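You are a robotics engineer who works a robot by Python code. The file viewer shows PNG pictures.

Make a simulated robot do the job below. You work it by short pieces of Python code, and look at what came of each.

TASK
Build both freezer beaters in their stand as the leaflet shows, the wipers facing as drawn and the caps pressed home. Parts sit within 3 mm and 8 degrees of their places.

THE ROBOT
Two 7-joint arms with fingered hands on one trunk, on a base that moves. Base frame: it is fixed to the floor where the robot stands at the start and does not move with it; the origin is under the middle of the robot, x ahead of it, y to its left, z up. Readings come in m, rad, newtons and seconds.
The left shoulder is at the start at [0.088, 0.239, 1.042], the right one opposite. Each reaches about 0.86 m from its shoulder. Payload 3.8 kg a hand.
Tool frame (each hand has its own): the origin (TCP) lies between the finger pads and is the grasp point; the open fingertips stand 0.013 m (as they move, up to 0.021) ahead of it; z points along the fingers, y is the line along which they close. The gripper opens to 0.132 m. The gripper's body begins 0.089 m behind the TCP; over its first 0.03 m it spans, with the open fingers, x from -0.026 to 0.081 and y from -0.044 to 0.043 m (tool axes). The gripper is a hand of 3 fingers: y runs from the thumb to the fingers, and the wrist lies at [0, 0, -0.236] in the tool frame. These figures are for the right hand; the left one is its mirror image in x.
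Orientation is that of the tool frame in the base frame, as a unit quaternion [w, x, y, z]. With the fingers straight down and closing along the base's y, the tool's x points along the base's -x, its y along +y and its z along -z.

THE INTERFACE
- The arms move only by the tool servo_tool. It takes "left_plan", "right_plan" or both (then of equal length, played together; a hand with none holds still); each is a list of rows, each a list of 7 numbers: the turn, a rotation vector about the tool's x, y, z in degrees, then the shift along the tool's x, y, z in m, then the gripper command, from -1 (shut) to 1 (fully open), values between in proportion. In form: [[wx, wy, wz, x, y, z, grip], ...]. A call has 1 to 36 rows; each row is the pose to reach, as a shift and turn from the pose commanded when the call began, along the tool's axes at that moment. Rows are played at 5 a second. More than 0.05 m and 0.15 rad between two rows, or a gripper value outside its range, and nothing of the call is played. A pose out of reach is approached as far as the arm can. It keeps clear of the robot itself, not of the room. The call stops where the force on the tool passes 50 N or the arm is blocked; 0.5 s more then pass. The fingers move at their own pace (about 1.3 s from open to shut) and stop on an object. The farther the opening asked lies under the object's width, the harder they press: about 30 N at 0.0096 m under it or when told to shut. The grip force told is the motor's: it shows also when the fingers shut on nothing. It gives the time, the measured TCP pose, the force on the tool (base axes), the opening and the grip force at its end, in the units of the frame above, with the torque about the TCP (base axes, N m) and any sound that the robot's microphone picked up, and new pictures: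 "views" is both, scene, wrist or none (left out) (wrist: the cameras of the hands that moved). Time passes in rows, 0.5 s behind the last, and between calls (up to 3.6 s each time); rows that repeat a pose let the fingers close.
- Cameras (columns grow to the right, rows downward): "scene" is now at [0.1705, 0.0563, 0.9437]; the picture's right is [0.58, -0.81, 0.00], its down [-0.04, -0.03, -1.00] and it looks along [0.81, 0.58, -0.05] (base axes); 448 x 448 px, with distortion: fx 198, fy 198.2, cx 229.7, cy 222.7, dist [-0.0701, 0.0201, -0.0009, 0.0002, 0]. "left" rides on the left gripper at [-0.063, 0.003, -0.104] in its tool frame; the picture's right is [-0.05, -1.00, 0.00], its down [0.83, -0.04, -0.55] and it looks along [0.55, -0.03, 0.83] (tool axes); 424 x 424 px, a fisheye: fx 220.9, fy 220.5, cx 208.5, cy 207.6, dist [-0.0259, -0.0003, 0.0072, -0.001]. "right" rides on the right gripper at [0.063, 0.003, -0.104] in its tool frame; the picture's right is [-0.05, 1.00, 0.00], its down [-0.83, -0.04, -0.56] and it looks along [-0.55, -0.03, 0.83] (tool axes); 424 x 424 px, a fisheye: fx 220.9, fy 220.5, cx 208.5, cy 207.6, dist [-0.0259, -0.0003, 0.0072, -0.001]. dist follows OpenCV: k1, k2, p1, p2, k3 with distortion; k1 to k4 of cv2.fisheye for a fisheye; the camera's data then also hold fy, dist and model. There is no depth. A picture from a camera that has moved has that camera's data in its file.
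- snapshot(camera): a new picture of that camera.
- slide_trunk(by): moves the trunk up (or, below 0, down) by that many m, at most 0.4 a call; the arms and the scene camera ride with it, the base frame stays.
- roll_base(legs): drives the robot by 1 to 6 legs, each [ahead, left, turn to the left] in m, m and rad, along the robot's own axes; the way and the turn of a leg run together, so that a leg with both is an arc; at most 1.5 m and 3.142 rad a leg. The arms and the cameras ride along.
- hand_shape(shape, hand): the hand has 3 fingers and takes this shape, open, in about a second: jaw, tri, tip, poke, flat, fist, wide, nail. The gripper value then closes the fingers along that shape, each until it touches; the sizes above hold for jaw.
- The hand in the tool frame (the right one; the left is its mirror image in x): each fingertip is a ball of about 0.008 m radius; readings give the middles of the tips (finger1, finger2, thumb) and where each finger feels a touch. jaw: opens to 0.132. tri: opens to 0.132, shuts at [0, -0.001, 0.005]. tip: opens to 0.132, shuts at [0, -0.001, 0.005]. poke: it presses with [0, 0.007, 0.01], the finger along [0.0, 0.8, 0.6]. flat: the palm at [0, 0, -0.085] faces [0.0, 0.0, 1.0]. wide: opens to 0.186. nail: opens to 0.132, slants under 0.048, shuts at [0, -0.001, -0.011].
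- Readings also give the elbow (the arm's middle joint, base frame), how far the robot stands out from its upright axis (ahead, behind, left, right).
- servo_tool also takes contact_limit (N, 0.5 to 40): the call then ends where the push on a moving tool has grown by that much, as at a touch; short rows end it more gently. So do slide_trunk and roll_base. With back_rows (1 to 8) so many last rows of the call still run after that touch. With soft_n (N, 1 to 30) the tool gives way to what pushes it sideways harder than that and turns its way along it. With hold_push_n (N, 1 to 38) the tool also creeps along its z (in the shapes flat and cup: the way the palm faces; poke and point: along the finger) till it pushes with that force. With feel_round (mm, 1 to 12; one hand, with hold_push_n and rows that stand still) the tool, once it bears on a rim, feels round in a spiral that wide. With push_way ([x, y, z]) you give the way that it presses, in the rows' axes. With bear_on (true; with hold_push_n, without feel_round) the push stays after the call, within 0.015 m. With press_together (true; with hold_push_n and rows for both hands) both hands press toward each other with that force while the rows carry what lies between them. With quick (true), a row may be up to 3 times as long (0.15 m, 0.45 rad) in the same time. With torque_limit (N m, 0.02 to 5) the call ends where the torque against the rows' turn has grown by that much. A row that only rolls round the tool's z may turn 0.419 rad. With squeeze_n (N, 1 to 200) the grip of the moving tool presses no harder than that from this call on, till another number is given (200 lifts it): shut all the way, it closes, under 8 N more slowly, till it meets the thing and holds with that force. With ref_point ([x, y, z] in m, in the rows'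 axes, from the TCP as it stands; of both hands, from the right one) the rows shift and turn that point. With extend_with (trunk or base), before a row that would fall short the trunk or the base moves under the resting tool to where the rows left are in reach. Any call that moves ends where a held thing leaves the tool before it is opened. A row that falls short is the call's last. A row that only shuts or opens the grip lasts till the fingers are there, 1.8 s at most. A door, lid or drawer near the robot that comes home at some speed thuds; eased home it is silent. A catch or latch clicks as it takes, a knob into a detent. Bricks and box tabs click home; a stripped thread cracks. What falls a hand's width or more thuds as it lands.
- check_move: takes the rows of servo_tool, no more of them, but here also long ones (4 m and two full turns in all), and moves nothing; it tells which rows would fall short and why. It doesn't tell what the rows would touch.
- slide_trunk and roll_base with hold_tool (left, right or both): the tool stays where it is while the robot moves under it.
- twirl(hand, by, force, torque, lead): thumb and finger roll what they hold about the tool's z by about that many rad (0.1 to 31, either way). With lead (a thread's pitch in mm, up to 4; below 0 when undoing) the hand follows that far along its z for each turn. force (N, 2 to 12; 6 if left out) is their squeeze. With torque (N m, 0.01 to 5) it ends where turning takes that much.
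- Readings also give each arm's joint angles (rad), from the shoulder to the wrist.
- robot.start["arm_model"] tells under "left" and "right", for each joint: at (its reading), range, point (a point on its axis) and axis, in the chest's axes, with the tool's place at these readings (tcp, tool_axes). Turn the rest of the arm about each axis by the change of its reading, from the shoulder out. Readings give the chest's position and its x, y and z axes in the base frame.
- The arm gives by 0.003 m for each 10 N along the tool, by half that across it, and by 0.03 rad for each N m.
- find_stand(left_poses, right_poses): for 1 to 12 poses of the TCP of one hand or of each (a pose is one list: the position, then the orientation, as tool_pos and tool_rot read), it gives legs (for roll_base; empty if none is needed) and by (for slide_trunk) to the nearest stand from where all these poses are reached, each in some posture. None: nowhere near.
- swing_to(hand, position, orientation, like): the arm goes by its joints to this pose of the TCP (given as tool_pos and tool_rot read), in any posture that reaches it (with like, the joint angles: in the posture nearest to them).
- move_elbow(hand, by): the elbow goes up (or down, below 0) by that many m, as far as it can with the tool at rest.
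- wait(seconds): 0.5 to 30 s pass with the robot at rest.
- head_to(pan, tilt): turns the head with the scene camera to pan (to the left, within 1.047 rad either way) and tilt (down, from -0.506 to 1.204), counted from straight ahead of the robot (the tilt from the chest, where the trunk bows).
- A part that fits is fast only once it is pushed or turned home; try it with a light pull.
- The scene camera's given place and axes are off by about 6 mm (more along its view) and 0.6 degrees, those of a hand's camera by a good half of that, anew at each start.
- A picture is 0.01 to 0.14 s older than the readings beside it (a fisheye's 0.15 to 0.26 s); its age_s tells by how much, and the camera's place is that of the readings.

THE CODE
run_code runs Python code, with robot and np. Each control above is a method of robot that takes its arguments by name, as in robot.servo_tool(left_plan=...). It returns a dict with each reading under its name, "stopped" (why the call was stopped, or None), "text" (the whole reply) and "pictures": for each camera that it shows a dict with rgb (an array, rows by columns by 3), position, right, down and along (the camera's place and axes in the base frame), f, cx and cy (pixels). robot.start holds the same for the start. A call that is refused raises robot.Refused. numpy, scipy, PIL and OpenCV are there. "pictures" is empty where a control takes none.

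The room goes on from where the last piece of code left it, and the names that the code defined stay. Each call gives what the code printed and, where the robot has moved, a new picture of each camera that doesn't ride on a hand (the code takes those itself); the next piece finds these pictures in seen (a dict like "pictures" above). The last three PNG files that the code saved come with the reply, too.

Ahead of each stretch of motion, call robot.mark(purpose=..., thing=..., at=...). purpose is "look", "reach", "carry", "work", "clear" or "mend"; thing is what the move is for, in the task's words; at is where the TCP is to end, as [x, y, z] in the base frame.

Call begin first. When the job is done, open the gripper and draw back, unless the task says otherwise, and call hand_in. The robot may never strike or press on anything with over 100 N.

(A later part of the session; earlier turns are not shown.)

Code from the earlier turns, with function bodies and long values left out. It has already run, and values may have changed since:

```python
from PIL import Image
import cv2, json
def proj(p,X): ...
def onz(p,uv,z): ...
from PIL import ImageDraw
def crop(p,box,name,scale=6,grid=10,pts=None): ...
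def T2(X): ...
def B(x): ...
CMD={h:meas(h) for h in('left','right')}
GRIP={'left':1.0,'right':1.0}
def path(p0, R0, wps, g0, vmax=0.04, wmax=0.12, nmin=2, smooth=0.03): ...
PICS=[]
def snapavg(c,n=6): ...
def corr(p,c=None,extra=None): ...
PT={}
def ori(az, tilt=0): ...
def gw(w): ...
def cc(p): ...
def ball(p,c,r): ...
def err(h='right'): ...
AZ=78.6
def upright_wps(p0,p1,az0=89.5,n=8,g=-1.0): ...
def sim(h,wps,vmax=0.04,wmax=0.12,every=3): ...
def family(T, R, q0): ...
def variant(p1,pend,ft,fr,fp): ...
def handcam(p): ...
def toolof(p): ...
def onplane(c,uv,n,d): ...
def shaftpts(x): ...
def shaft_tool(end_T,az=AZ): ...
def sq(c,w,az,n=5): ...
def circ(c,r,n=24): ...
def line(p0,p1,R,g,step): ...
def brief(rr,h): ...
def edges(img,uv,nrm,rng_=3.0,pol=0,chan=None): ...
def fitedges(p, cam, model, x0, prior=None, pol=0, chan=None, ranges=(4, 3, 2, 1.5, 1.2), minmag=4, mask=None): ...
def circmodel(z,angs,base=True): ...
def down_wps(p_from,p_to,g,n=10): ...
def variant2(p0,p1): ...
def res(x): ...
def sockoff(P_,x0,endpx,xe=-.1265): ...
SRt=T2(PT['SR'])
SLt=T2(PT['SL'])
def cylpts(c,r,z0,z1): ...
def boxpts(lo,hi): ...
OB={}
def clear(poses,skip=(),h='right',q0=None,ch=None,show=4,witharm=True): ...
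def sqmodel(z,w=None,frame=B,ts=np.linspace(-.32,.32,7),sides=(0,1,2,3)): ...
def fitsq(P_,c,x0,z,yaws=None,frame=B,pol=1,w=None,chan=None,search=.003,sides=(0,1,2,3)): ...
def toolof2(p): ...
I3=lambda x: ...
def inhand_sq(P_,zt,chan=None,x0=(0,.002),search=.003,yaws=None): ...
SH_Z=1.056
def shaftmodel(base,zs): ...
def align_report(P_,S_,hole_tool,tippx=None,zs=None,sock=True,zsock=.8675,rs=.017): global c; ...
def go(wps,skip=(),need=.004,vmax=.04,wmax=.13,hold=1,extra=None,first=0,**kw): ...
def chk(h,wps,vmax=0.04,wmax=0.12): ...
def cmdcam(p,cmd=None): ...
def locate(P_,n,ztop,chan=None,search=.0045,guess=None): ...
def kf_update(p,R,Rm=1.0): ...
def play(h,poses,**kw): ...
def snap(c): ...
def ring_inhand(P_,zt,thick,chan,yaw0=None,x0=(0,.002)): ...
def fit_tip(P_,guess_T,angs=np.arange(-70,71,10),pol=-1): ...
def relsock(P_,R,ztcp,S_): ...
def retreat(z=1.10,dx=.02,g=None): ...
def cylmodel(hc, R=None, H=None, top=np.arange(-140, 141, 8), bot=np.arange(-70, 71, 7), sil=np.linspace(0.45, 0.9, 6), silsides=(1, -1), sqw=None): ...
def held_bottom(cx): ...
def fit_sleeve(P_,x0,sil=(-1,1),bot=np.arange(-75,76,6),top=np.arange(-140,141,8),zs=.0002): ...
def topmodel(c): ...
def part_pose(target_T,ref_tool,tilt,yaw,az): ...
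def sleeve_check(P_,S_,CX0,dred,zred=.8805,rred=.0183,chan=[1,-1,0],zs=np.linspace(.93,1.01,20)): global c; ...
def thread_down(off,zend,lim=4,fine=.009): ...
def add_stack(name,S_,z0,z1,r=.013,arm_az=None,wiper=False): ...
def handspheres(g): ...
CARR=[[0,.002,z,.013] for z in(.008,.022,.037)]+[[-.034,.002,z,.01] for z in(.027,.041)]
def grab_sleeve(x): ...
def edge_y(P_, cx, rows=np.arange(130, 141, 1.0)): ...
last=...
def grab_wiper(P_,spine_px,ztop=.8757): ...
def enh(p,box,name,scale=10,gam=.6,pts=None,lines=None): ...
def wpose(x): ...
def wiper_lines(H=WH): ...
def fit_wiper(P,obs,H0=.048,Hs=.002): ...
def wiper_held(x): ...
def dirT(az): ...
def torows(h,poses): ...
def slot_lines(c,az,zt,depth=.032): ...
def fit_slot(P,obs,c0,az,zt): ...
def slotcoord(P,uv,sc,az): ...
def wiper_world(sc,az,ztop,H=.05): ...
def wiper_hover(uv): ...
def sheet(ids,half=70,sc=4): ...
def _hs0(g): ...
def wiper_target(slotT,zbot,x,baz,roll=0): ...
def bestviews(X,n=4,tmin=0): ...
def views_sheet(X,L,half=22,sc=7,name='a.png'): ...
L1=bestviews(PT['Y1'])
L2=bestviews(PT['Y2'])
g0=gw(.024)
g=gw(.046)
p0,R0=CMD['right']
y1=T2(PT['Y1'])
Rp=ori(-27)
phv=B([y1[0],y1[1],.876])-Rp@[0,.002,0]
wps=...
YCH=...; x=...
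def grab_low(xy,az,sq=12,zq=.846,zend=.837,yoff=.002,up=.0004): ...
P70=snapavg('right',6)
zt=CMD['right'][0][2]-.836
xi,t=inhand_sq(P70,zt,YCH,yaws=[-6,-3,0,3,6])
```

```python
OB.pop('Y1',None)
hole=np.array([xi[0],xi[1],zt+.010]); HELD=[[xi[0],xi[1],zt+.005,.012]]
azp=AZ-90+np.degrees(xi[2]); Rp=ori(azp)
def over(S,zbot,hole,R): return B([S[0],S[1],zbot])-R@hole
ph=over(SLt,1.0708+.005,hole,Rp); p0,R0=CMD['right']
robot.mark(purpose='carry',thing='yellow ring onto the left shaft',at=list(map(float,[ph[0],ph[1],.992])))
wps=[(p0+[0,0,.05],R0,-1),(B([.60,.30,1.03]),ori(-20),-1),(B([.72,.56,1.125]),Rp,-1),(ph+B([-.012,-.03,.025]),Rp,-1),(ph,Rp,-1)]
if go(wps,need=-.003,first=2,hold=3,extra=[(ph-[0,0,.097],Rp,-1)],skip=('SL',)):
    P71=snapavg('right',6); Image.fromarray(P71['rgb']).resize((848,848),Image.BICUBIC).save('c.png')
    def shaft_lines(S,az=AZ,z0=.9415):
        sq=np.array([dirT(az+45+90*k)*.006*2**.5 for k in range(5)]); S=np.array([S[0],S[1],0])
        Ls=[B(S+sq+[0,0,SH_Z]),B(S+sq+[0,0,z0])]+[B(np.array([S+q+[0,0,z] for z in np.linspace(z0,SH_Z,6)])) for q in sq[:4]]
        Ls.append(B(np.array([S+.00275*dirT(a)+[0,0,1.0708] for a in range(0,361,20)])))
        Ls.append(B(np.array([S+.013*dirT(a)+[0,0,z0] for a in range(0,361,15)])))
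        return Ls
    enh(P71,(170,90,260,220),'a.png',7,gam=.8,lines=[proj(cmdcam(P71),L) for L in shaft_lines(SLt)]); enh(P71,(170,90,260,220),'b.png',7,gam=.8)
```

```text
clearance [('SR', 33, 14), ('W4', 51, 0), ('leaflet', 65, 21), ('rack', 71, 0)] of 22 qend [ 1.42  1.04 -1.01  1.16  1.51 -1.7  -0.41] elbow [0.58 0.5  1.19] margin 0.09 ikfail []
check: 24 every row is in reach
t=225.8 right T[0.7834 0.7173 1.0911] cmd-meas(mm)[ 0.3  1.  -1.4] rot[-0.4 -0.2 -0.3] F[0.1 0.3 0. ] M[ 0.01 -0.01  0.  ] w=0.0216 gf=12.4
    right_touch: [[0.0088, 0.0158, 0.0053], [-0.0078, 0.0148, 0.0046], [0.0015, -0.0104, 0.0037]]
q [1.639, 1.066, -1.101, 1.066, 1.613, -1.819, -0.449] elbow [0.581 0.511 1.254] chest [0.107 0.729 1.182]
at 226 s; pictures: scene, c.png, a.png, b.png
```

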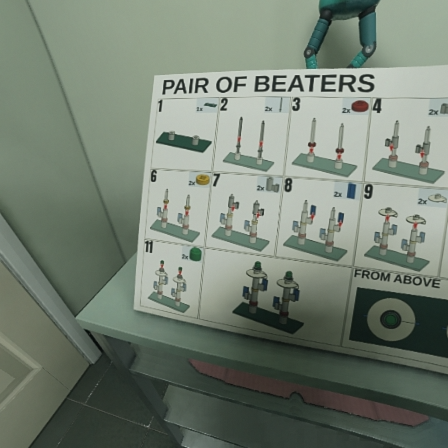

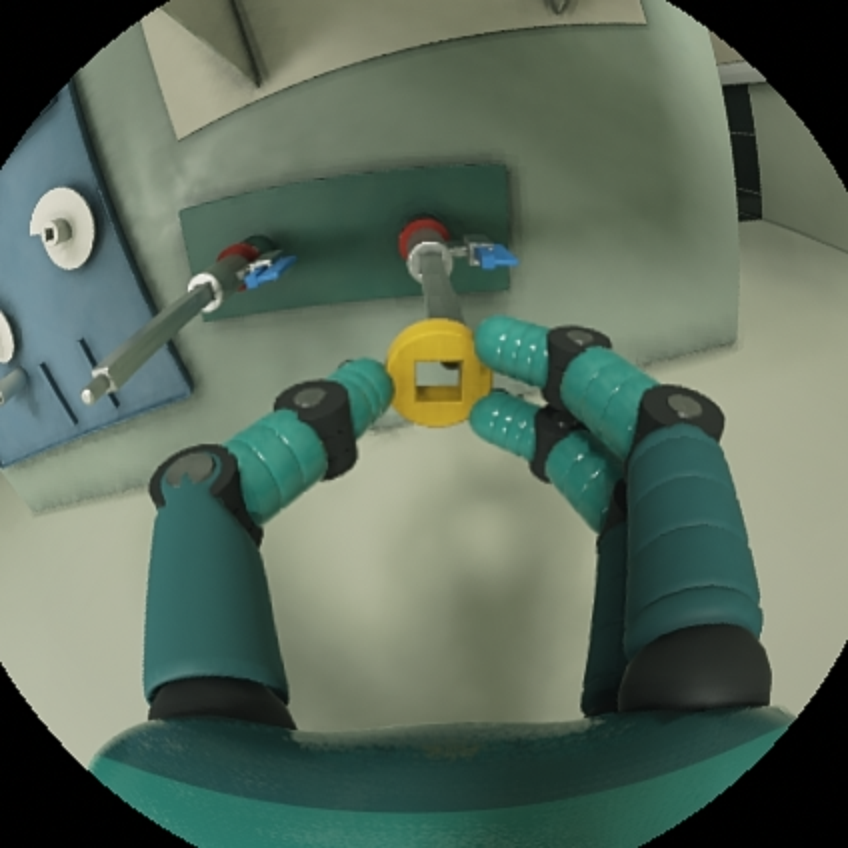

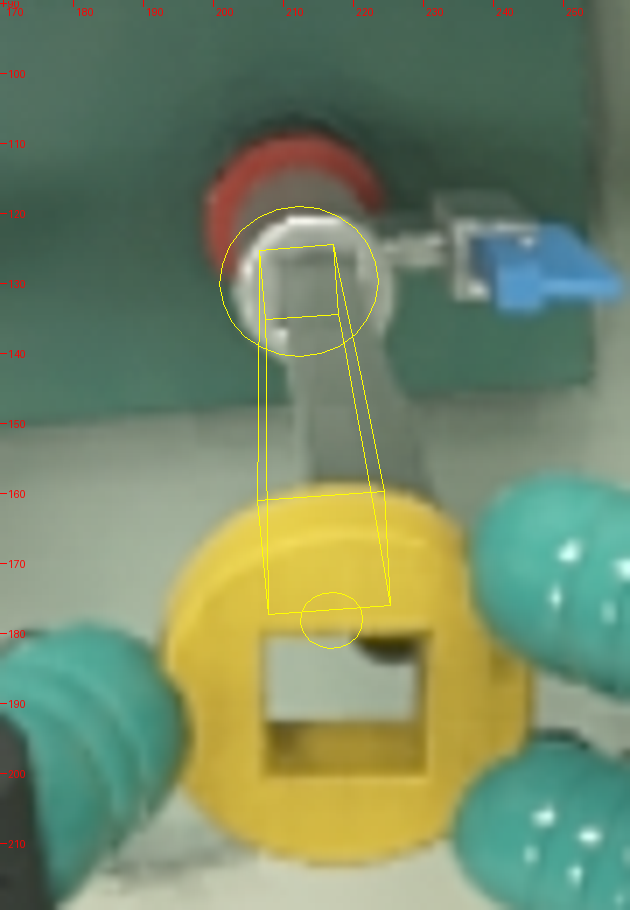

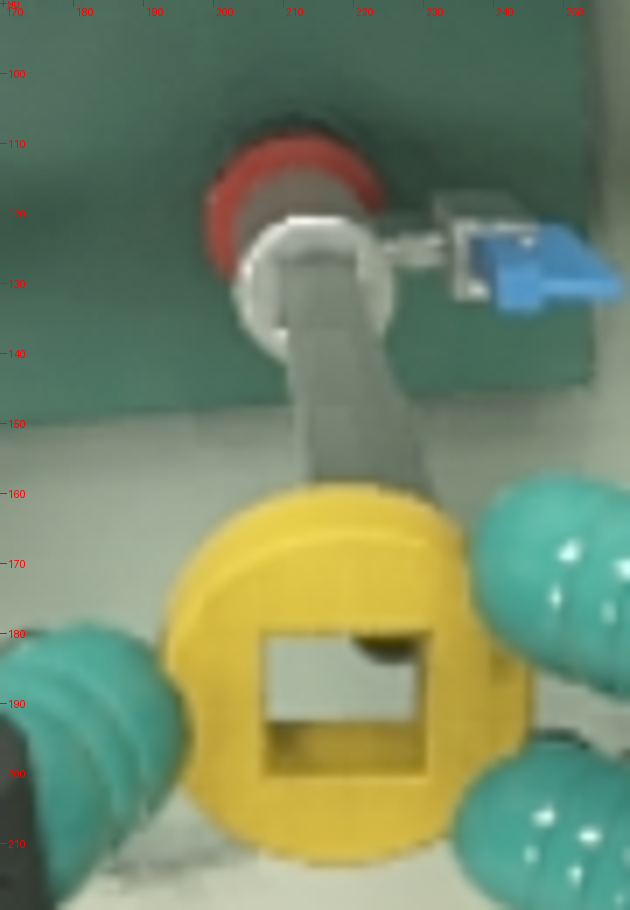

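```python
c=cmdcam(P71); gT=T2(onz(c,(225,179.5),1.0705)); print(gT)
xt,e,t=fitedges(P71,c,topmodel(c),gT[:2],prior=[.003,.003],pol=1,ranges=(2,1.5,1.2),mask=lambda uv:(uv[:,1]>181)&(uv[:,0]<228.5)); print('tip',xt,e)
xi,t2=inhand_sq(P71,zt,YCH,yaws=[-6,-3,0,3,6])
crop(P71,(195,170,240,210),'a.png',14,pts=np.vstack([t,t2]))
hole=np.array([xi[0],xi[1],zt+.010]); Rp=ori(AZ-90+np.degrees(xi[2])); p0,R0=CMD['right']
p1=over(xt,1.0708+.002,hole,Rp); p2=over(xt,SH_Z+.004,hole,Rp); print((T2(p1-p0)*1e3).round(1))
assert np.linalg.norm(xt-gT[:2])<.002
rr=play('right',[(p1,Rp,-1),(p1,Rp,-1)]+line(p1,p2,Rp,-1,.004)+[(p2,Rp,-1)]*2,contact_limit=3)
P72=snapavg('right',6); enh(P72,(185,150,250,220),'b.png',12,gam=.9,lines=[proj(cmdcam(P72),shaft_lines(xt)[-2])])
```

```text
[0.78596322 0.72554247 1.0705    ]
tip [0.78628352 0.72605671] 0.06838757918460786
in hand [ 0.69  3.26 13.1 ] 1.7 0.1
[ 3.   4.7 -3.5]
t=227.6 right T[0.785  0.723  1.0757] cmd-meas(mm)[ 1.4 -0.3 -1.8] rot[ 0.   0.  -0.1] F[-0.1  0.6  0.9] M[ 0.01  0.01 -0.03] w=0.0216 gf=12.0
    right_touch: [[0.0088, 0.016, 0.0044], [-0.008, 0.0145, 0.0048], [0.0013, -0.0106, 0.0035]]
at 228 s; pictures: scene, a.png, b.png
```

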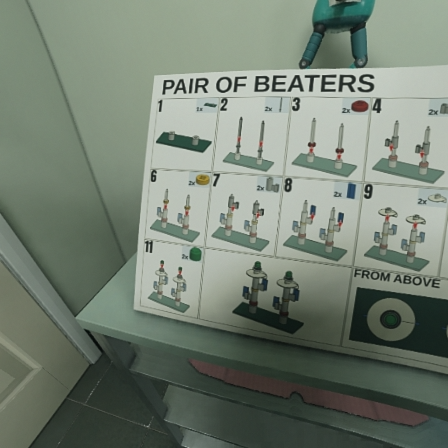

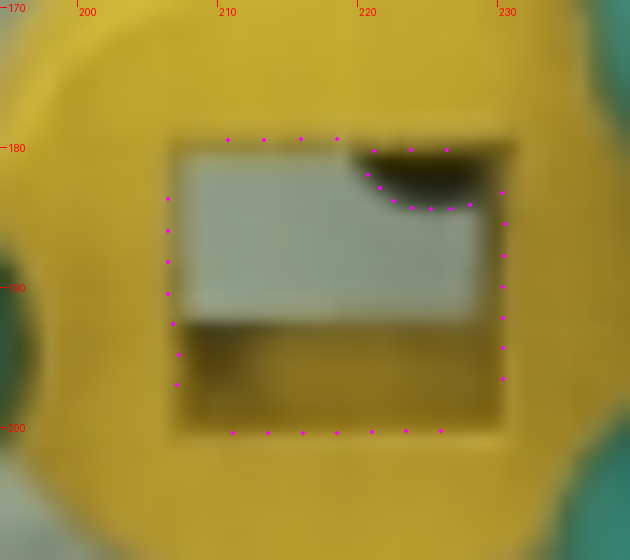

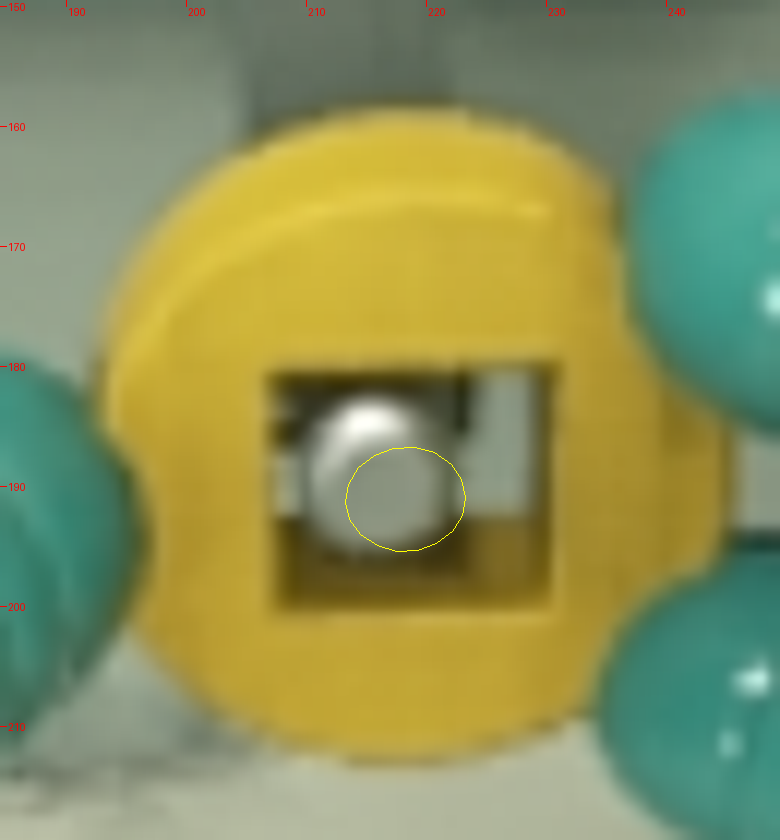

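```python
c=cmdcam(P72); p0,R0=CMD['right']
xi,t2=inhand_sq(P72,zt,[.7,.5,-.9],x0=(.0007,.003),yaws=[-3,0,3]); xi2,_=inhand_sq(P72,zt,[.5,.5,0],x0=(.0007,.003),yaws=[-3,0,3])
gT=T2(onz(c,(215.9,190.8),1.0705)); hole=np.array([xi[0],xi[1],zt+.010]); Hb=T2(p0+R0@hole); print('tip',gT,'hole',Hb,'off',((gT-Hb)[:2]*1e3).round(2))
Image.fromarray(P72['rgb']).crop((150,90,290,230)).resize((840,840),Image.BICUBIC).save('c.png')
def shaft_lines2(Stop,Sbot,az=AZ,z0=.9415):
    sq=np.array([dirT(az+45+90*k)*.006*2**.5 for k in range(5)])
    S=lambda z: np.r_[np.array(Sbot[:2])+(np.array(Stop[:2])-Sbot[:2])*(z-z0)/(1.0708-z0),z]
    Ls=[B(S(SH_Z)+sq),B(S(z0)+sq)]+[B(np.array([S(z)+q for z in np.linspace(z0,SH_Z,6)])) for q in sq[:4]]
    Ls.append(B(np.array([S(1.0708)+.00275*dirT(a) for a in range(0,361,20)])))
    Ls.append(B(np.array([S(z0)+.013*dirT(a) for a in range(0,361,15)])))
    return Ls
enh(P72,(180,100,255,215),'a.png',8,gam=.8,lines=[proj(c,L) for L in shaft_lines2(gT,SLt[:2]+[.001,.0015])],pts=t2)
```

```text
in hand [ 0.45  3.41 12.77] 0.9 0.08
in hand [ 0.44  3.41 12.81] 1.0 0.1
tip [0.78594913 0.72478441 1.0705    ] hole [0.78626303 0.72639338 1.06033547] off [-0.31 -1.61]
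at 228 s; pictures: c.png, a.png
```

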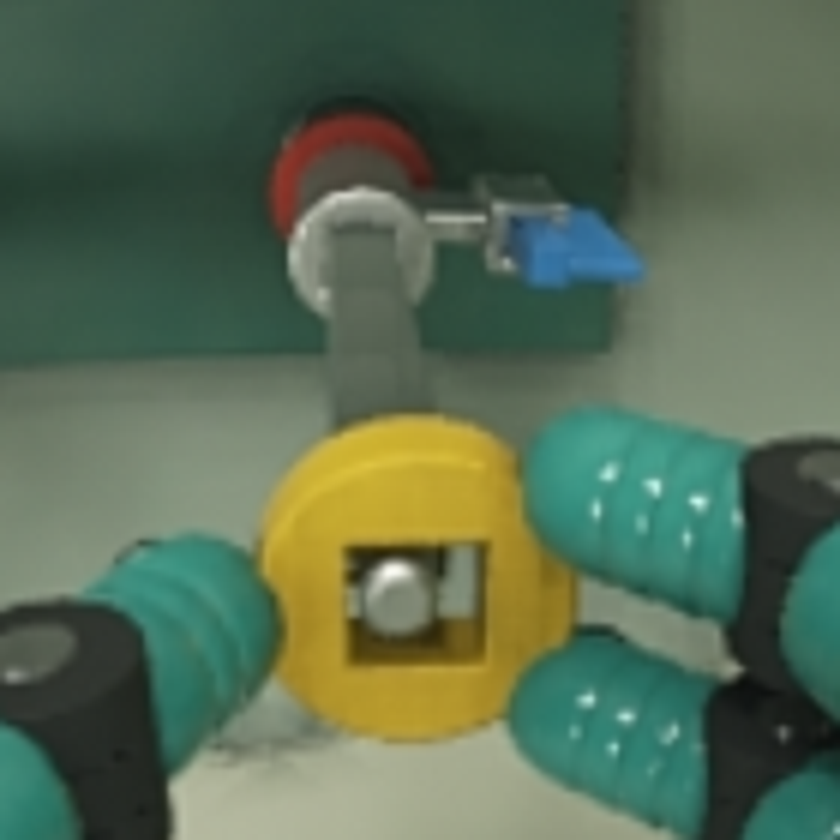

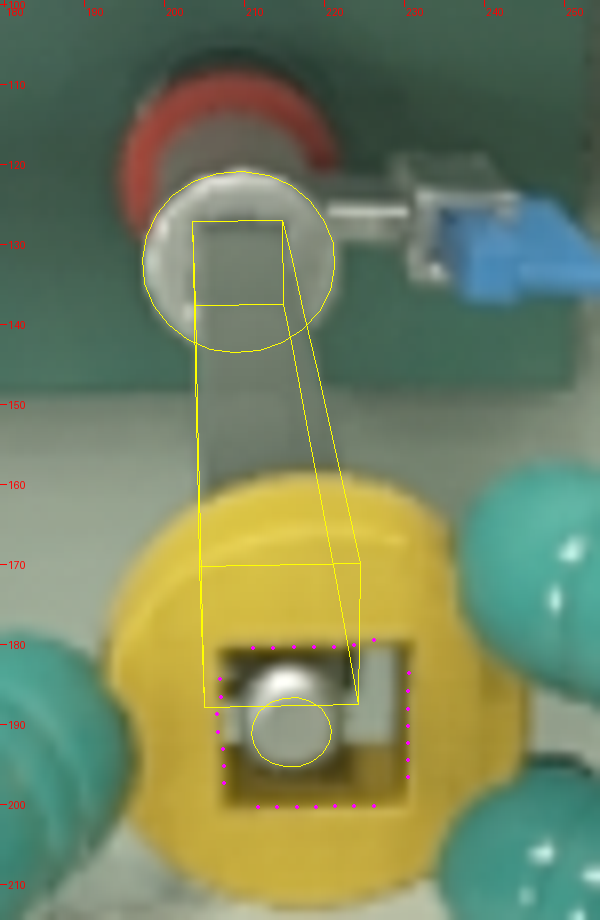

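```python
rr=thread_down((gT-Hb)[:2],.992)
print(T2(CMD['right'][0]))
```

```text
t=232.3 right T[0.7859 0.7214 0.9919] cmd-meas(mm)[-0.1 -0.   0.1] rot[-0.   0.1 -0. ] F[-0.   0.3 -0.4] M[ 0.   -0.03  0.02] w=0.0213 gf=11.9
    right_touch: [[0.0092, 0.0152, 0.0058], [-0.0076, 0.0154, 0.0049], [0.001, -0.0119, 0.004]]
[0.7858306  0.72136195 0.99198272]
at 232 s; pictures: scene
```

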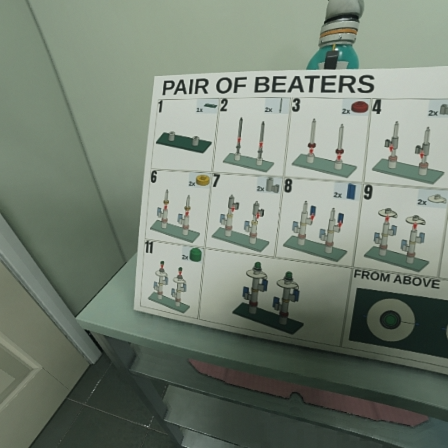

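```python
p0,R0=CMD['right']; g=gw(.046)
robot.mark(purpose='clear',thing='yellow ring on the left shaft',at=list(map(float,[p0[0],p0[1],1.10])))
rr=play('right',[(p0,R0,g)]*3); HELD=[]
print([l for l in rr['text'].split('\n') if 'sound' in l.lower() or 'heard' in l.lower()])
P73=snapavg('right',4); c=cmdcam(P73)
ring=lambda S,r,z: B(np.array([np.r_[S[:2],z]+r*dirT(a) for a in range(0,361,12)]))
enh(P73,(165,115,265,205),'a.png',8,gam=.9,lines=[proj(c,ring(SLt+[.001,.0015,0],.0145,.9515))])
add_stack('SL',SLt,.9415,.9515,.0145)
y2=T2(PT['Y2']); Rp=ori(-31.5); phv=B([y2[0],y2[1],.876])-Rp@[0,.002,0]
robot.mark(purpose='reach',thing='second yellow ring',at=list(map(float,[phv[0],phv[1],.841])))
wps=[(p0+[0,0,.075],R0,g),(p0+B([-.01,-.008,.112]),R0,g),(B([.71,.55,1.115]),ori(-15),g),(B([.59,.17,.98]),ori(-30),g),(phv+[0,0,.035],Rp,g),(phv,Rp,g)]
if go(wps,need=.002,hold=3,first=1):
    P74=snapavg('right',6); Image.fromarray(P74['rgb']).resize((848,848),Image.BICUBIC).save('c.png')
    x,t=locate(P74,'Y2',.836,chan=YCH); uv=proj(cmdcam(P74),PT['Y2']).astype(int)
    crop(P74,(uv[0]-35,uv[1]-35,uv[0]+35,uv[1]+35),'b.png',8,pts=t)
```

```text
t=233.9 right T[0.7858 0.7215 0.9917] cmd-meas(mm)[ 0.  -0.1  0.3] rot[-0. -0. -0.] F[-0.6  0.1  0.5] M[-0.02  0.03 -0.03] w=0.0445 gf=0.0
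[]
clearance [('SL', 13, 0), ('G1', 24, 21), ('SR', 29, 4), ('Y2', 30, 21)] of 22 qend [ 1.23  2.1  -2.23  1.27  2.5  -0.86 -1.58] elbow [0.38 0.25 1.29] margin 0.16 ikfail []
check: 23 every row is in reach
t=239.2 right T[0.5683 0.112  0.8766] cmd-meas(mm)[ 2.2 -0.2 -0.6] rot[-0.3 -0.  -0.2] F[ 0.9 -0.4 -0.2] M[ 0.02 -0.    0.  ] w=0.0448 gf=0.1
q [1.3, 2.114, -2.274, 1.271, 2.471, -0.869, -1.576] elbow [0.375 0.249 1.289] chest [0.106 0.727 1.182]
Y2 [571.4 114.4] yaw 58.5 w 12.52 e 0.08
at 239 s; pictures: scene, a.png, c.png, b.png
```

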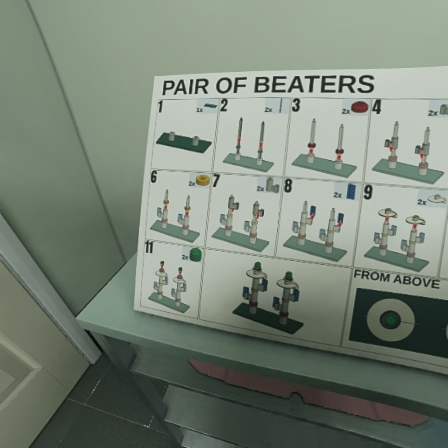

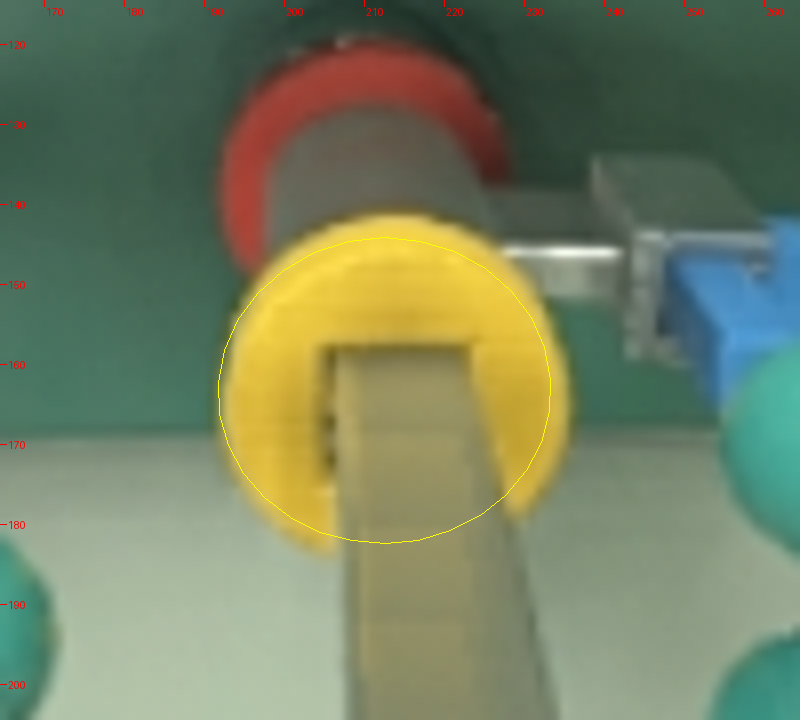

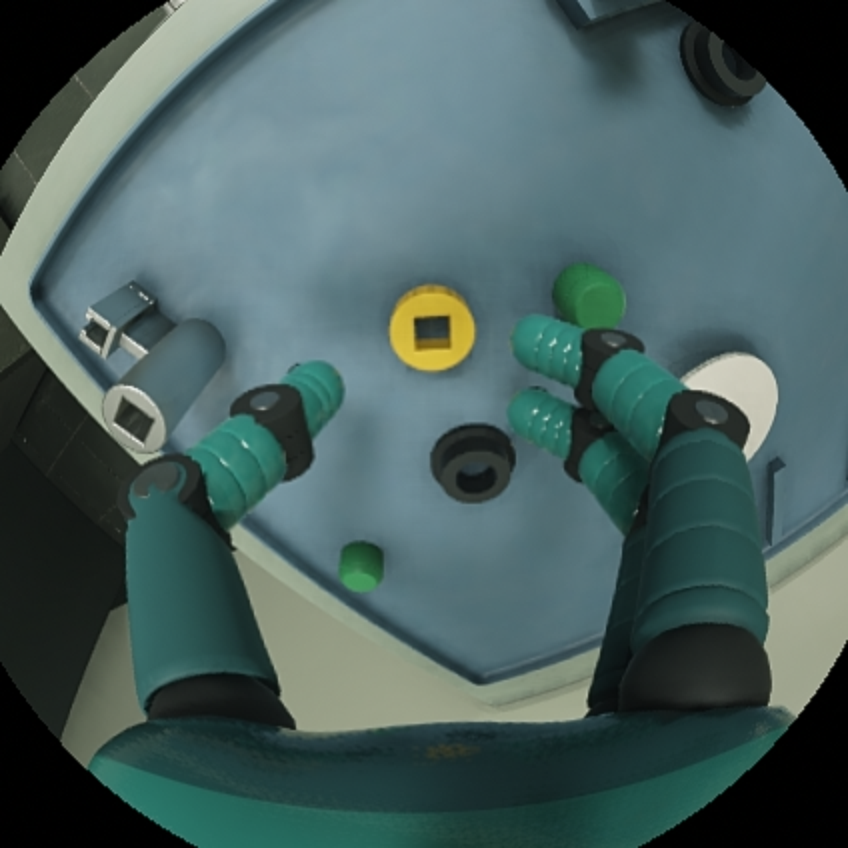

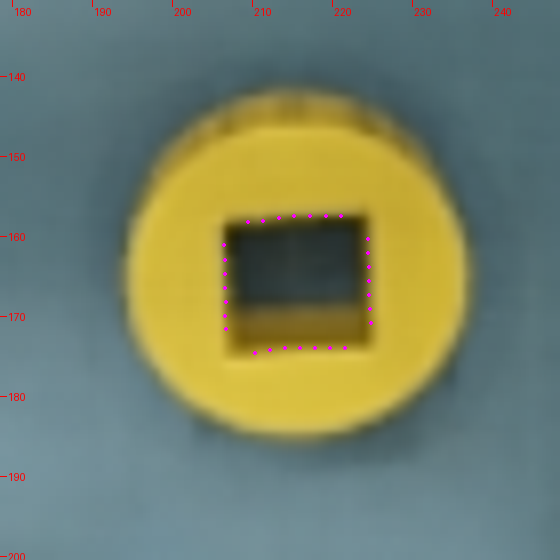

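```python
grab_low(x[:2],np.degrees(x[2])-90,yoff=.0026)
P75=snapavg('right',6); zt=CMD['right'][0][2]-.836; print(zt)
xi,t=inhand_sq(P75,zt,YCH,yaws=[-6,-3,0,3,6]); crop(P75,(170,150,260,240),'a.png',6,pts=t)
assert abs(xi[0])<.002 and last['right_grip_force']>6
OB.pop('Y2',None)
hole=np.array([xi[0],xi[1]+.0005,zt+.010]); HELD=[[xi[0],xi[1],zt+.005,.012]]
Rp=ori(AZ-90+np.degrees(xi[2])+1); tipR=SRt[:2]+[.0024,.0036]
ph=over(tipR,1.0708+.003,hole,Rp); p0,R0=CMD['right']
robot.mark(purpose='carry',thing='yellow ring onto the right shaft',at=list(map(float,[ph[0],ph[1],.992])))
wps=[(p0+[0,0,.05],R0,-1),(B([.65,.30,1.04]),ori(-20),-1),(ph+B([-.015,-.04,.028]),Rp,-1),(ph+[0,0,.008],Rp,-1),(ph,Rp,-1)]
if go(wps,need=0.002,first=2,hold=4,extra=[(ph-[0,0,.095],Rp,-1)],skip=('SR',)):
    P76=snapavg('right',6)
    enh(P76,(180,100,255,215),'b.png',8,gam=.8,lines=[proj(cmdcam(P76),L) for L in shaft_lines2(tipR,SRt[:2]+[.001,.0015])])
```

```text
t=240.5 right T[0.5697 0.1126 0.8438] cmd-meas(mm)[ 0.4 -0.4  2.2] rot[-0.3 -0.  -0.2] F[ 0.5 -0.2 -0.4] M[-0.01  0.   -0.01] w=0.0448 gf=0.0
t=242.1 right T[0.5706 0.1122 0.8398] cmd-meas(mm)[-0.5 -0.1  0. ] rot[-0.1 -0.1 -0.2] F[ 0.3 -0.1 -0.4] M[ 0.   -0.05  0.03] w=0.0449 gf=0.0
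    stopped in row 5 (right hand): the force on the tool changed by as much as was asked; the commanded pose now lies on the row's line, as far along as the tool got
t=243.8 right T[0.5706 0.1124 0.84  ] cmd-meas(mm)[-0.5 -0.3  0.2] rot[-0.3 -0.  -0.2] F[-0.2 -0.3  0.4] M[-0.01 -0.01 -0.02] w=0.0225 gf=11.5
    right_touch: [[0.0078, 0.0143, 0.0051], [-0.0079, 0.0142, 0.0055], [0.0017, -0.0128, 0.0039]]
[[0.0117, 0.0201, 0.0049], [-0.0114, 0.0188, 0.0055], [-0.0003, -0.0182, 0.0043]]
0.0038686589014022
in hand [ 0.35  2.75 12.52] 0.5 0.15
clearance [('G1', 49, 0), ('A2', 69, 0), ('K2', 71, 0), ('SL', 74, 16)] of 18 qend [ 1.34  1.45 -1.15  1.46  1.7  -1.55 -0.55] elbow [0.54 0.38 1.23] margin 0.2 ikfail []
check: 20 every row is in reach
t=248.3 right T[0.7583 0.5839 1.0887] cmd-meas(mm)[-0.3  0.1 -1. ] rot[0.  0.  0.2] F[-0.2  0.1  0.7] M[-0.01  0.    0.01] w=0.0223 gf=12.3
    right_touch: [[0.0087, 0.0149, 0.0052], [-0.0069, 0.0152, 0.0049], [0.0015, -0.0119, 0.004]]
q [1.45, 1.431, -1.009, 1.377, 1.695, -1.805, -0.565] elbow [0.543 0.391 1.253] chest [0.106 0.725 1.182]
at 248 s; pictures: scene, a.png, b.png
```

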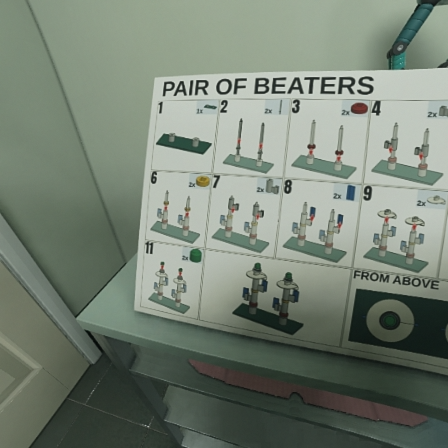

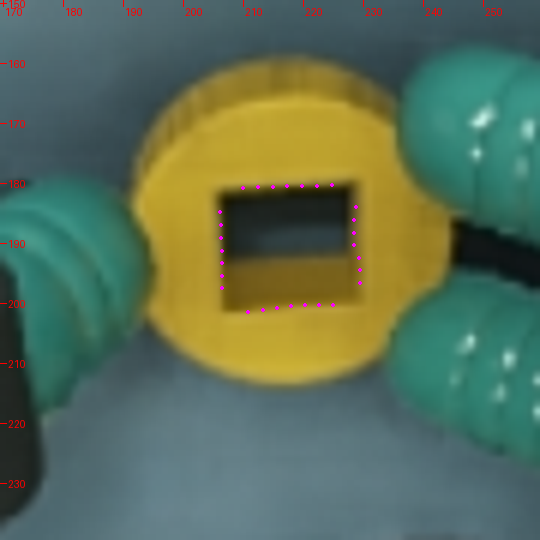

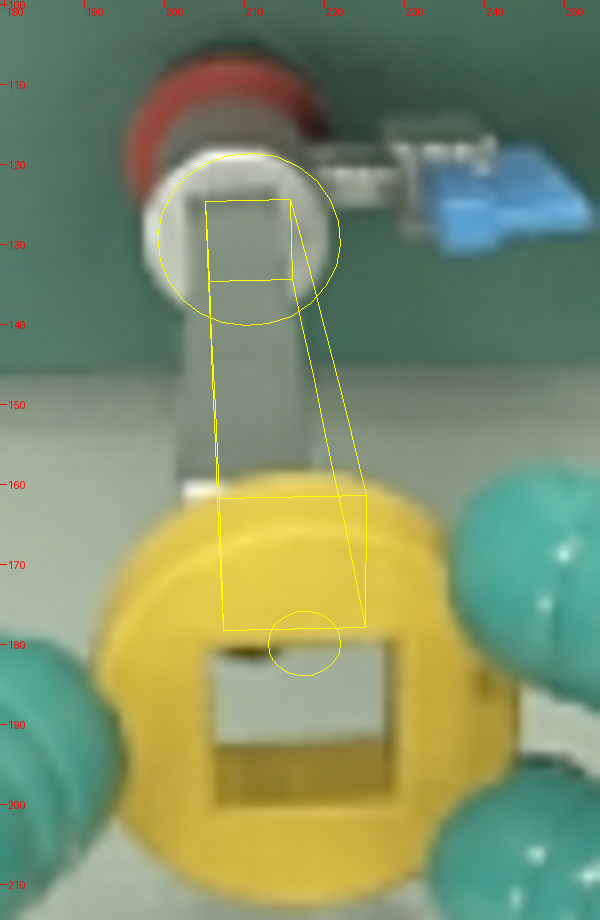

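```python
c=cmdcam(P76)
a=T2(onz(c,(210.8,182.0),1.070))-.0036*dirT(AZ-90); b=T2(onz(c,(202,159.7),SH_Z))+.006*(dirT(AZ-90)+dirT(AZ)); print(a,b)
xt=(a+b)[:2]/2
YCH=[.7,.5,-.9]
xi,t2=inhand_sq(P76,zt,YCH,yaws=[-3,0,3])
hole=np.array([xi[0],xi[1],zt+.010]); Rp=ori(AZ-90+np.degrees(xi[2])); p0,R0=CMD['right']
p1=over(xt,1.0708+.002,hole,Rp); p2=over(xt,SH_Z+.004,hole,Rp); print((T2(p1-p0)*1e3).round(1))
assert np.linalg.norm(a[:2]-b[:2])<.002
rr=play('right',[(p1,Rp,-1),(p1,Rp,-1)]+line(p1,p2,Rp,-1,.004)+[(p2,Rp,-1)]*2,contact_limit=3)
P77=snapavg('right',6); xi,t2=inhand_sq(P77,zt,YCH,yaws=[-3,0,3]); enh(P77,(185,150,250,220),'b.png',12,gam=.9,lines=[proj(cmdcam(P77),shaft_lines(xt)[-2])],pts=t2)
```

```text
[0.75554626 0.5835929  1.07      ] [0.75590639 0.58424361 1.056     ]
in hand [ 0.7   2.63 12.89] -0.8 0.07
[-2.3 -2.8 -1.2]
t=250.1 right T[0.7577 0.5797 1.0733] cmd-meas(mm)[-1.8  1.5  0.6] rot[0.  0.  0.1] F[0.1 0.3 0.5] M[ 0.01  0.02 -0.02] w=0.0223 gf=11.8
    right_touch: [[0.009, 0.0151, 0.0049], [-0.0083, 0.0137, 0.0048], [0.0015, -0.012, 0.0042]]
in hand [ 0.58  2.64 12.81] -0.2 0.07
at 250 s; pictures: scene, b.png
```

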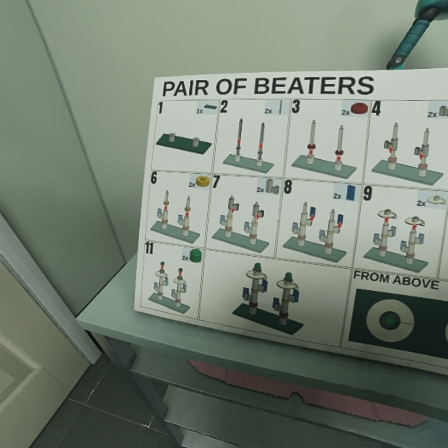

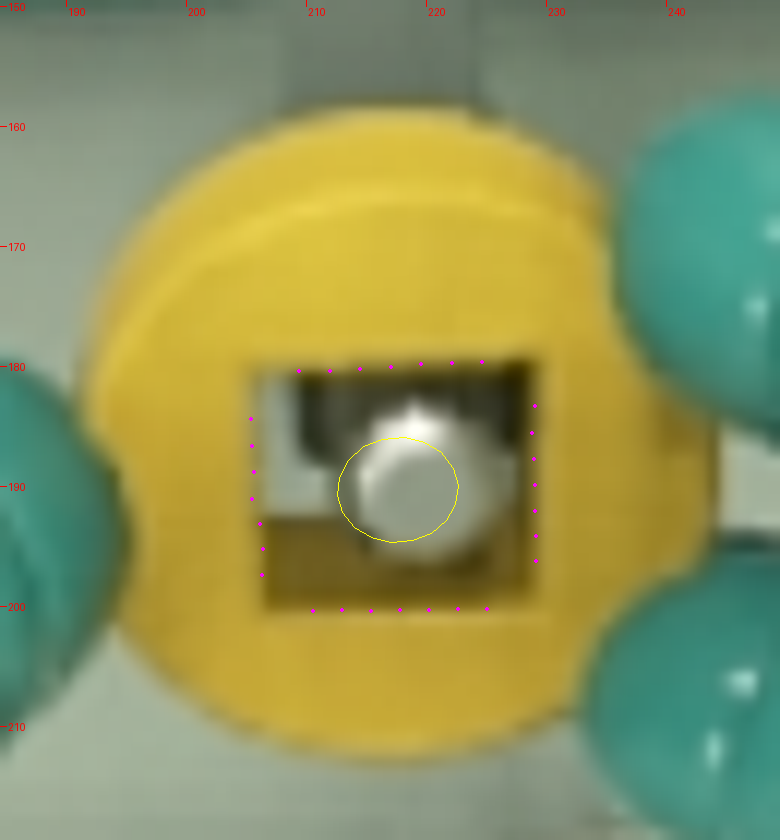

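```python
c=cmdcam(P77); p0,R0=CMD['right']
gT=T2(onz(c,(219.9,191.2),1.0705)); hole=np.array([xi[0],xi[1],zt+.010]); Hb=T2(p0+R0@hole); print('tip',gT,'hole',Hb,'off',((gT-Hb)[:2]*1e3).round(2))
rr=thread_down((gT-Hb)[:2],.992)
print(T2(CMD['right'][0]))
# carriers as last seen
for n,X in (('C3',B([.749,.192,.8805])),('C1',PT['C1'])):
    L=bestviews(X,4,tmin=175); print(n,L)
    views_sheet(X-[0,0,.02],L,60,2,name=n+'.png')
Image.fromarray(np.vstack([np.array(Image.open('C3.png')),np.array(Image.open('C1.png'))])).save('a.png')
```

```text
tip [0.75671728 0.58495943 1.0705    ] hole [0.75625814 0.58372762 1.05987142] off [0.46 1.23]
t=254.7 right T[0.757  0.5819 0.9915] cmd-meas(mm)[-0.3  0.4  0.5] rot[-0.  -0.   0.1] F[ 0.6 -0.4 -0.1] M[ 0.    0.   -0.01] w=0.0223 gf=12.5
    right_touch: [[0.0087, 0.0146, 0.005], [-0.0078, 0.0146, 0.0053], [0.0016, -0.0117, 0.0036]]
[0.75676801 0.58220511 0.99191359]
C3 [(np.float64(0.6628991350238976), 85, array([371., 286.]), 239), (np.float64(0.8499941970953421), 87, array([ 24., 181.]), 248), (np.float64(0.8610809924919565), 88, array([ 24., 190.]), 250), (np.float64(0.9249116020149908), 86, array([384., 313.]), 244)]
C1 [(np.float64(0.2365646066033682), 85, array([ 66., 213.]), 239), (np.float64(0.28274410858010857), 86, array([ 33., 249.]), 244), (np.float64(0.35547769550954567), 80, array([111., 281.]), 217), (np.float64(0.4613617950689577), 81, array([ 94., 317.]), 221)]
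at 255 s; pictures: scene, C3.png, C1.png, a.png
```

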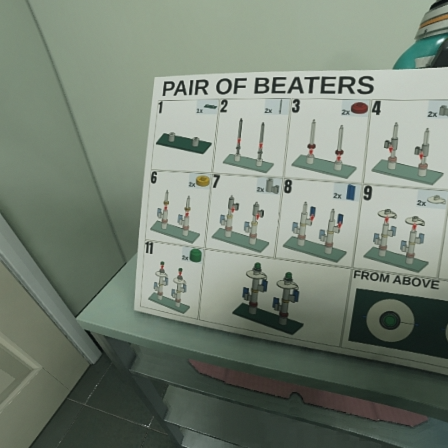

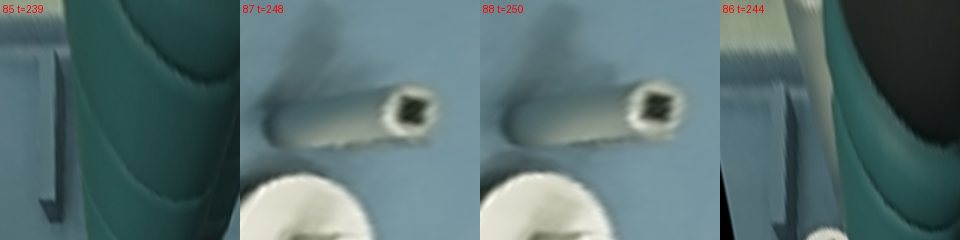

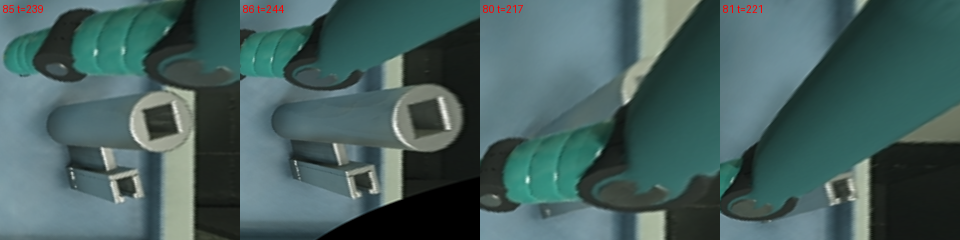

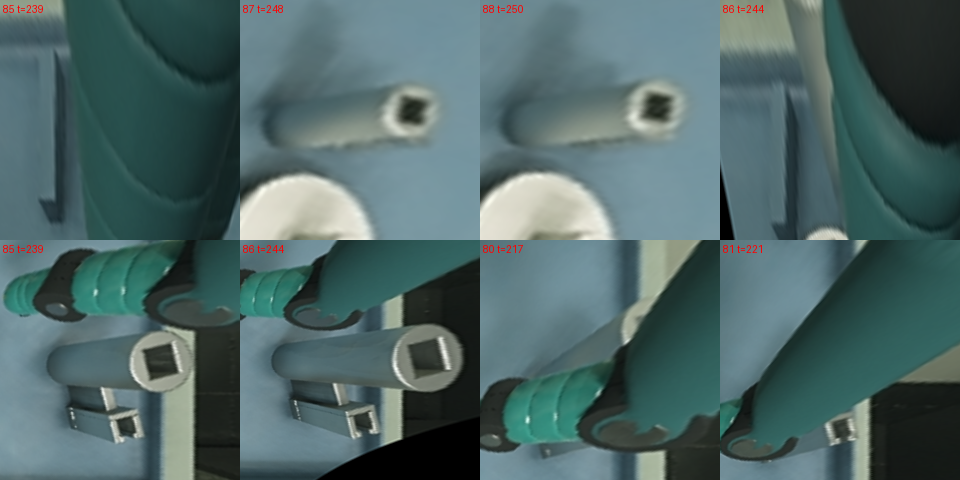

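```python
p0,R0=CMD['right']; g=gw(.044)
robot.mark(purpose='clear',thing='yellow ring on the right shaft',at=list(map(float,[p0[0],p0[1],1.10])))
rr=play('right',[(p0,R0,g)]*3); HELD=[]
P78=snapavg('right',4); c=cmdcam(P78)
enh(P78,(165,115,265,205),'a.png',6,gam=.9,lines=[proj(c,ring(SRt+[.0005,.0005,0],.0145,.9515))])
add_stack('SR',SRt,.9415,.9515,.0145)
x,t=locate(P76,'C3',.8805,guess=[.749,.192],search=.008)
print(CARR)
```

```text
t=256.2 right T[0.7572 0.5821 0.9917] cmd-meas(mm)[-0.4  0.1  0.2] rot[-0.  -0.   0.1] F[-0.1  0.4 -0.8] M[ 0.02 -0.   -0.02] w=0.0435 gf=0.1
C3 [750.7 191.9] yaw 78.4 w 12.32 e 0.06
[[0, 0.002, 0.008, 0.013], [0, 0.002, 0.022, 0.013], [0, 0.002, 0.037, 0.013], [-0.034, 0.002, 0.027, 0.01], [-0.034, 0.002, 0.041, 0.01]]
at 256 s; pictures: scene, a.png
```

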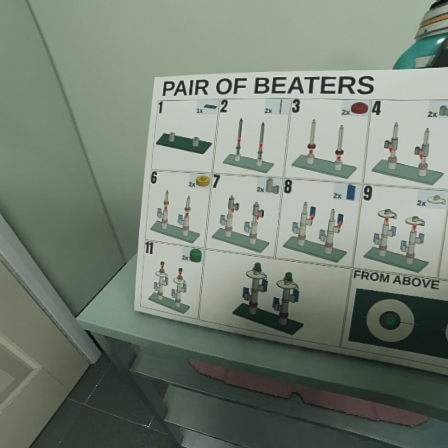

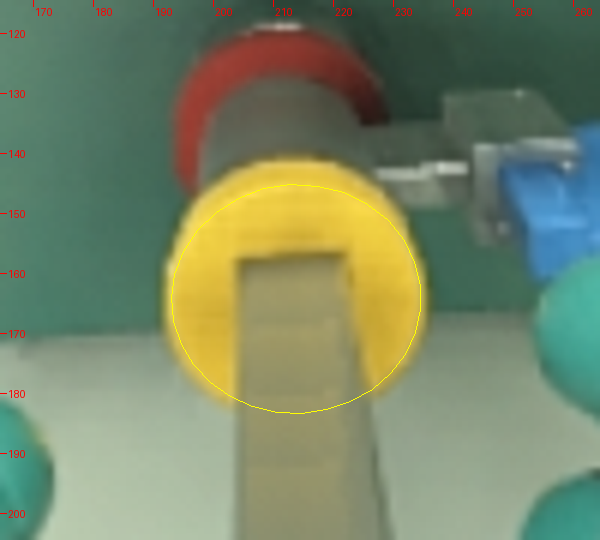

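```python
c3=np.array([.7502,.1919,.8805]); PT['C3']=B(c3); OB['C3']=np.vstack([cylpts(c3,.013,.826,.8805),cylpts(c3+dirT(-108)*.034,.009,.826,.858)])
g=gw(.040); Rp=ori(-106); phv=B([c3[0],c3[1],.905])-Rp@[0,.0022,0]; p0,R0=CMD['right']; g0=GRIP['right']
robot.mark(purpose='reach',thing='first upper carrier',at=list(map(float,[phv[0],phv[1],.875])))
wps=[(p0+[0,0,.075],R0,g0),(p0+B([0,-.008,.112]),ori(-17),g0),(B([.75,.42,1.07]),ori(-55),g),(B([.75,.22,.97]),ori(-98),g),(phv+[0,0,.02],Rp,g),(phv,Rp,g)]
if go(wps,need=.002,hold=4,first=1,extra=[(phv-[0,0,.03],Rp,g)],skip=('C3',)):
    P79=snapavg('right',6); Image.fromarray(P79['rgb']).resize((848,848),Image.BICUBIC).save('c.png')
    cx,t=fit_sleeve(P79,[0,.0022,CMD['right'][0][2]-.8805,0,0,.013,.0546],zs=.001)
    xs,t2=inhand_sq(P79,cx[2],x0=cx[:2])
    crop(P79,(175,125,255,225),'b.png',8,pts=np.vstack([t,t2]))
```

```text
clearance [('A2', 9, 16), ('SR', 11, 1), ('SL', 68, 0), ('rim', 78, 16)] of 17 qend [ 0.8   1.63 -1.35  0.7   2.22 -1.22 -0.04] elbow [0.48 0.3  1.2 ] margin 0.19 ikfail []
check: 18 every row is in reach
t=260.7 right T[0.7463 0.1921 0.9052] cmd-meas(mm)[ 1.8  0.4 -0.2] rot[-0.1  0.1  0.3] F[-0.3 -0.9 -0.1] M[ 0.   -0.04  0.01] w=0.0402 gf=0.1
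q [0.822, 1.681, -1.321, 0.735, 2.187, -1.269, -0.019] elbow [0.478 0.298 1.212] chest [0.106 0.726 1.182]
sleeve top [-1.78  2.82 27.68] tilt [-0.25  1.03] R,H [12.93 54.6 ] bottom [-0.8   3.06 82.27] 0.11
in hand [-1.83  2.9  13.45] 84.2 0.16
at 261 s; pictures: scene, c.png, b.png
```

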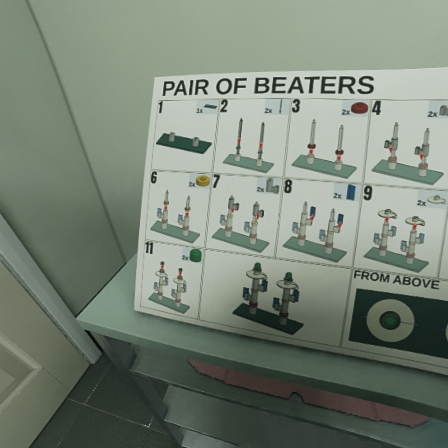

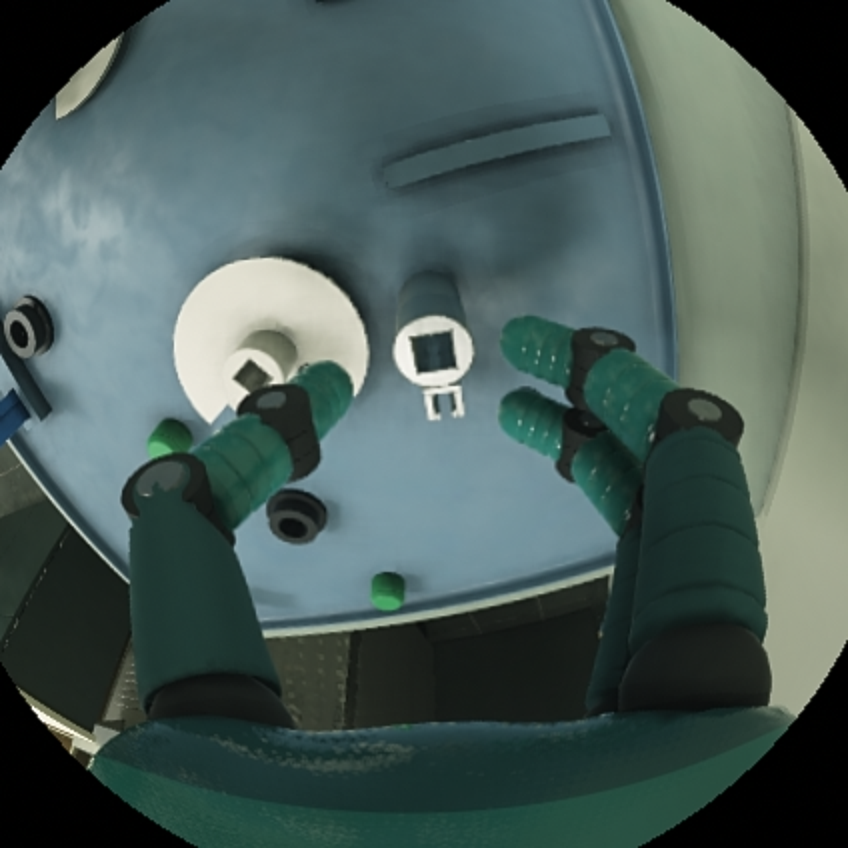

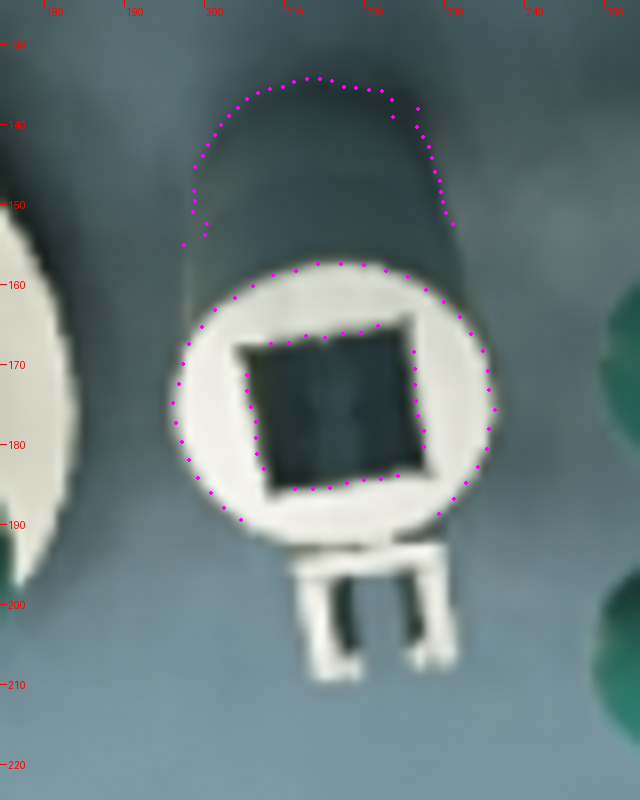

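```python
cx,t=fit_sleeve(P79,[0,.0022,CMD['right'][0][2]-.8805,0,0,.013,.0546],zs=.00002)
xs,t2=inhand_sq(P79,cx[2],x0=cx[:2])
cx[:2]=(cx[:2]+xs[:2])/2
P80,CX,t=grab_sleeve(cx); xs,t2=inhand_sq(P80,CX[2],x0=CX[:2],yaws=[-12,-6,0]); print(last['right_fingertips'])
crop(P80,(175,125,255,235),'b.png',8,pts=np.vstack([t,t2]))
```

```text
sleeve top [-0.28  2.76 24.52] tilt [-0.32  0.73] R,H [12.61 54.6 ] bottom [ 0.41  3.06 79.11] 0.11
in hand [-0.33  2.84 13.12] 84.2 0.16
t=263.4 right T[0.7489 0.1907 0.8756] cmd-meas(mm)[-0.6  1.2 -0.1] rot[-0.1 -0.1  0.3] F[0.  0.1 0. ] M[-0.01 -0.01  0.02] w=0.0168 gf=15.3
    right_touch: [[0.0086, 0.0118, 0.0048], [-0.0073, 0.0131, 0.0046], [-0.0004, -0.0103, 0.0039]]
sleeve top [-1.65  0.98 -2.69] tilt [-0.08  1.3 ] R,H [12.98 54.59] bottom [-0.41  1.06 51.88] 0.11
in hand [-1.78  0.93 13.5 ] -6.4 0.15
[[0.0127, 0.0167, 0.0057], [-0.0127, 0.0167, 0.0047], [0.0005, -0.017, 0.0044]]
at 263 s; pictures: scene, b.png
```

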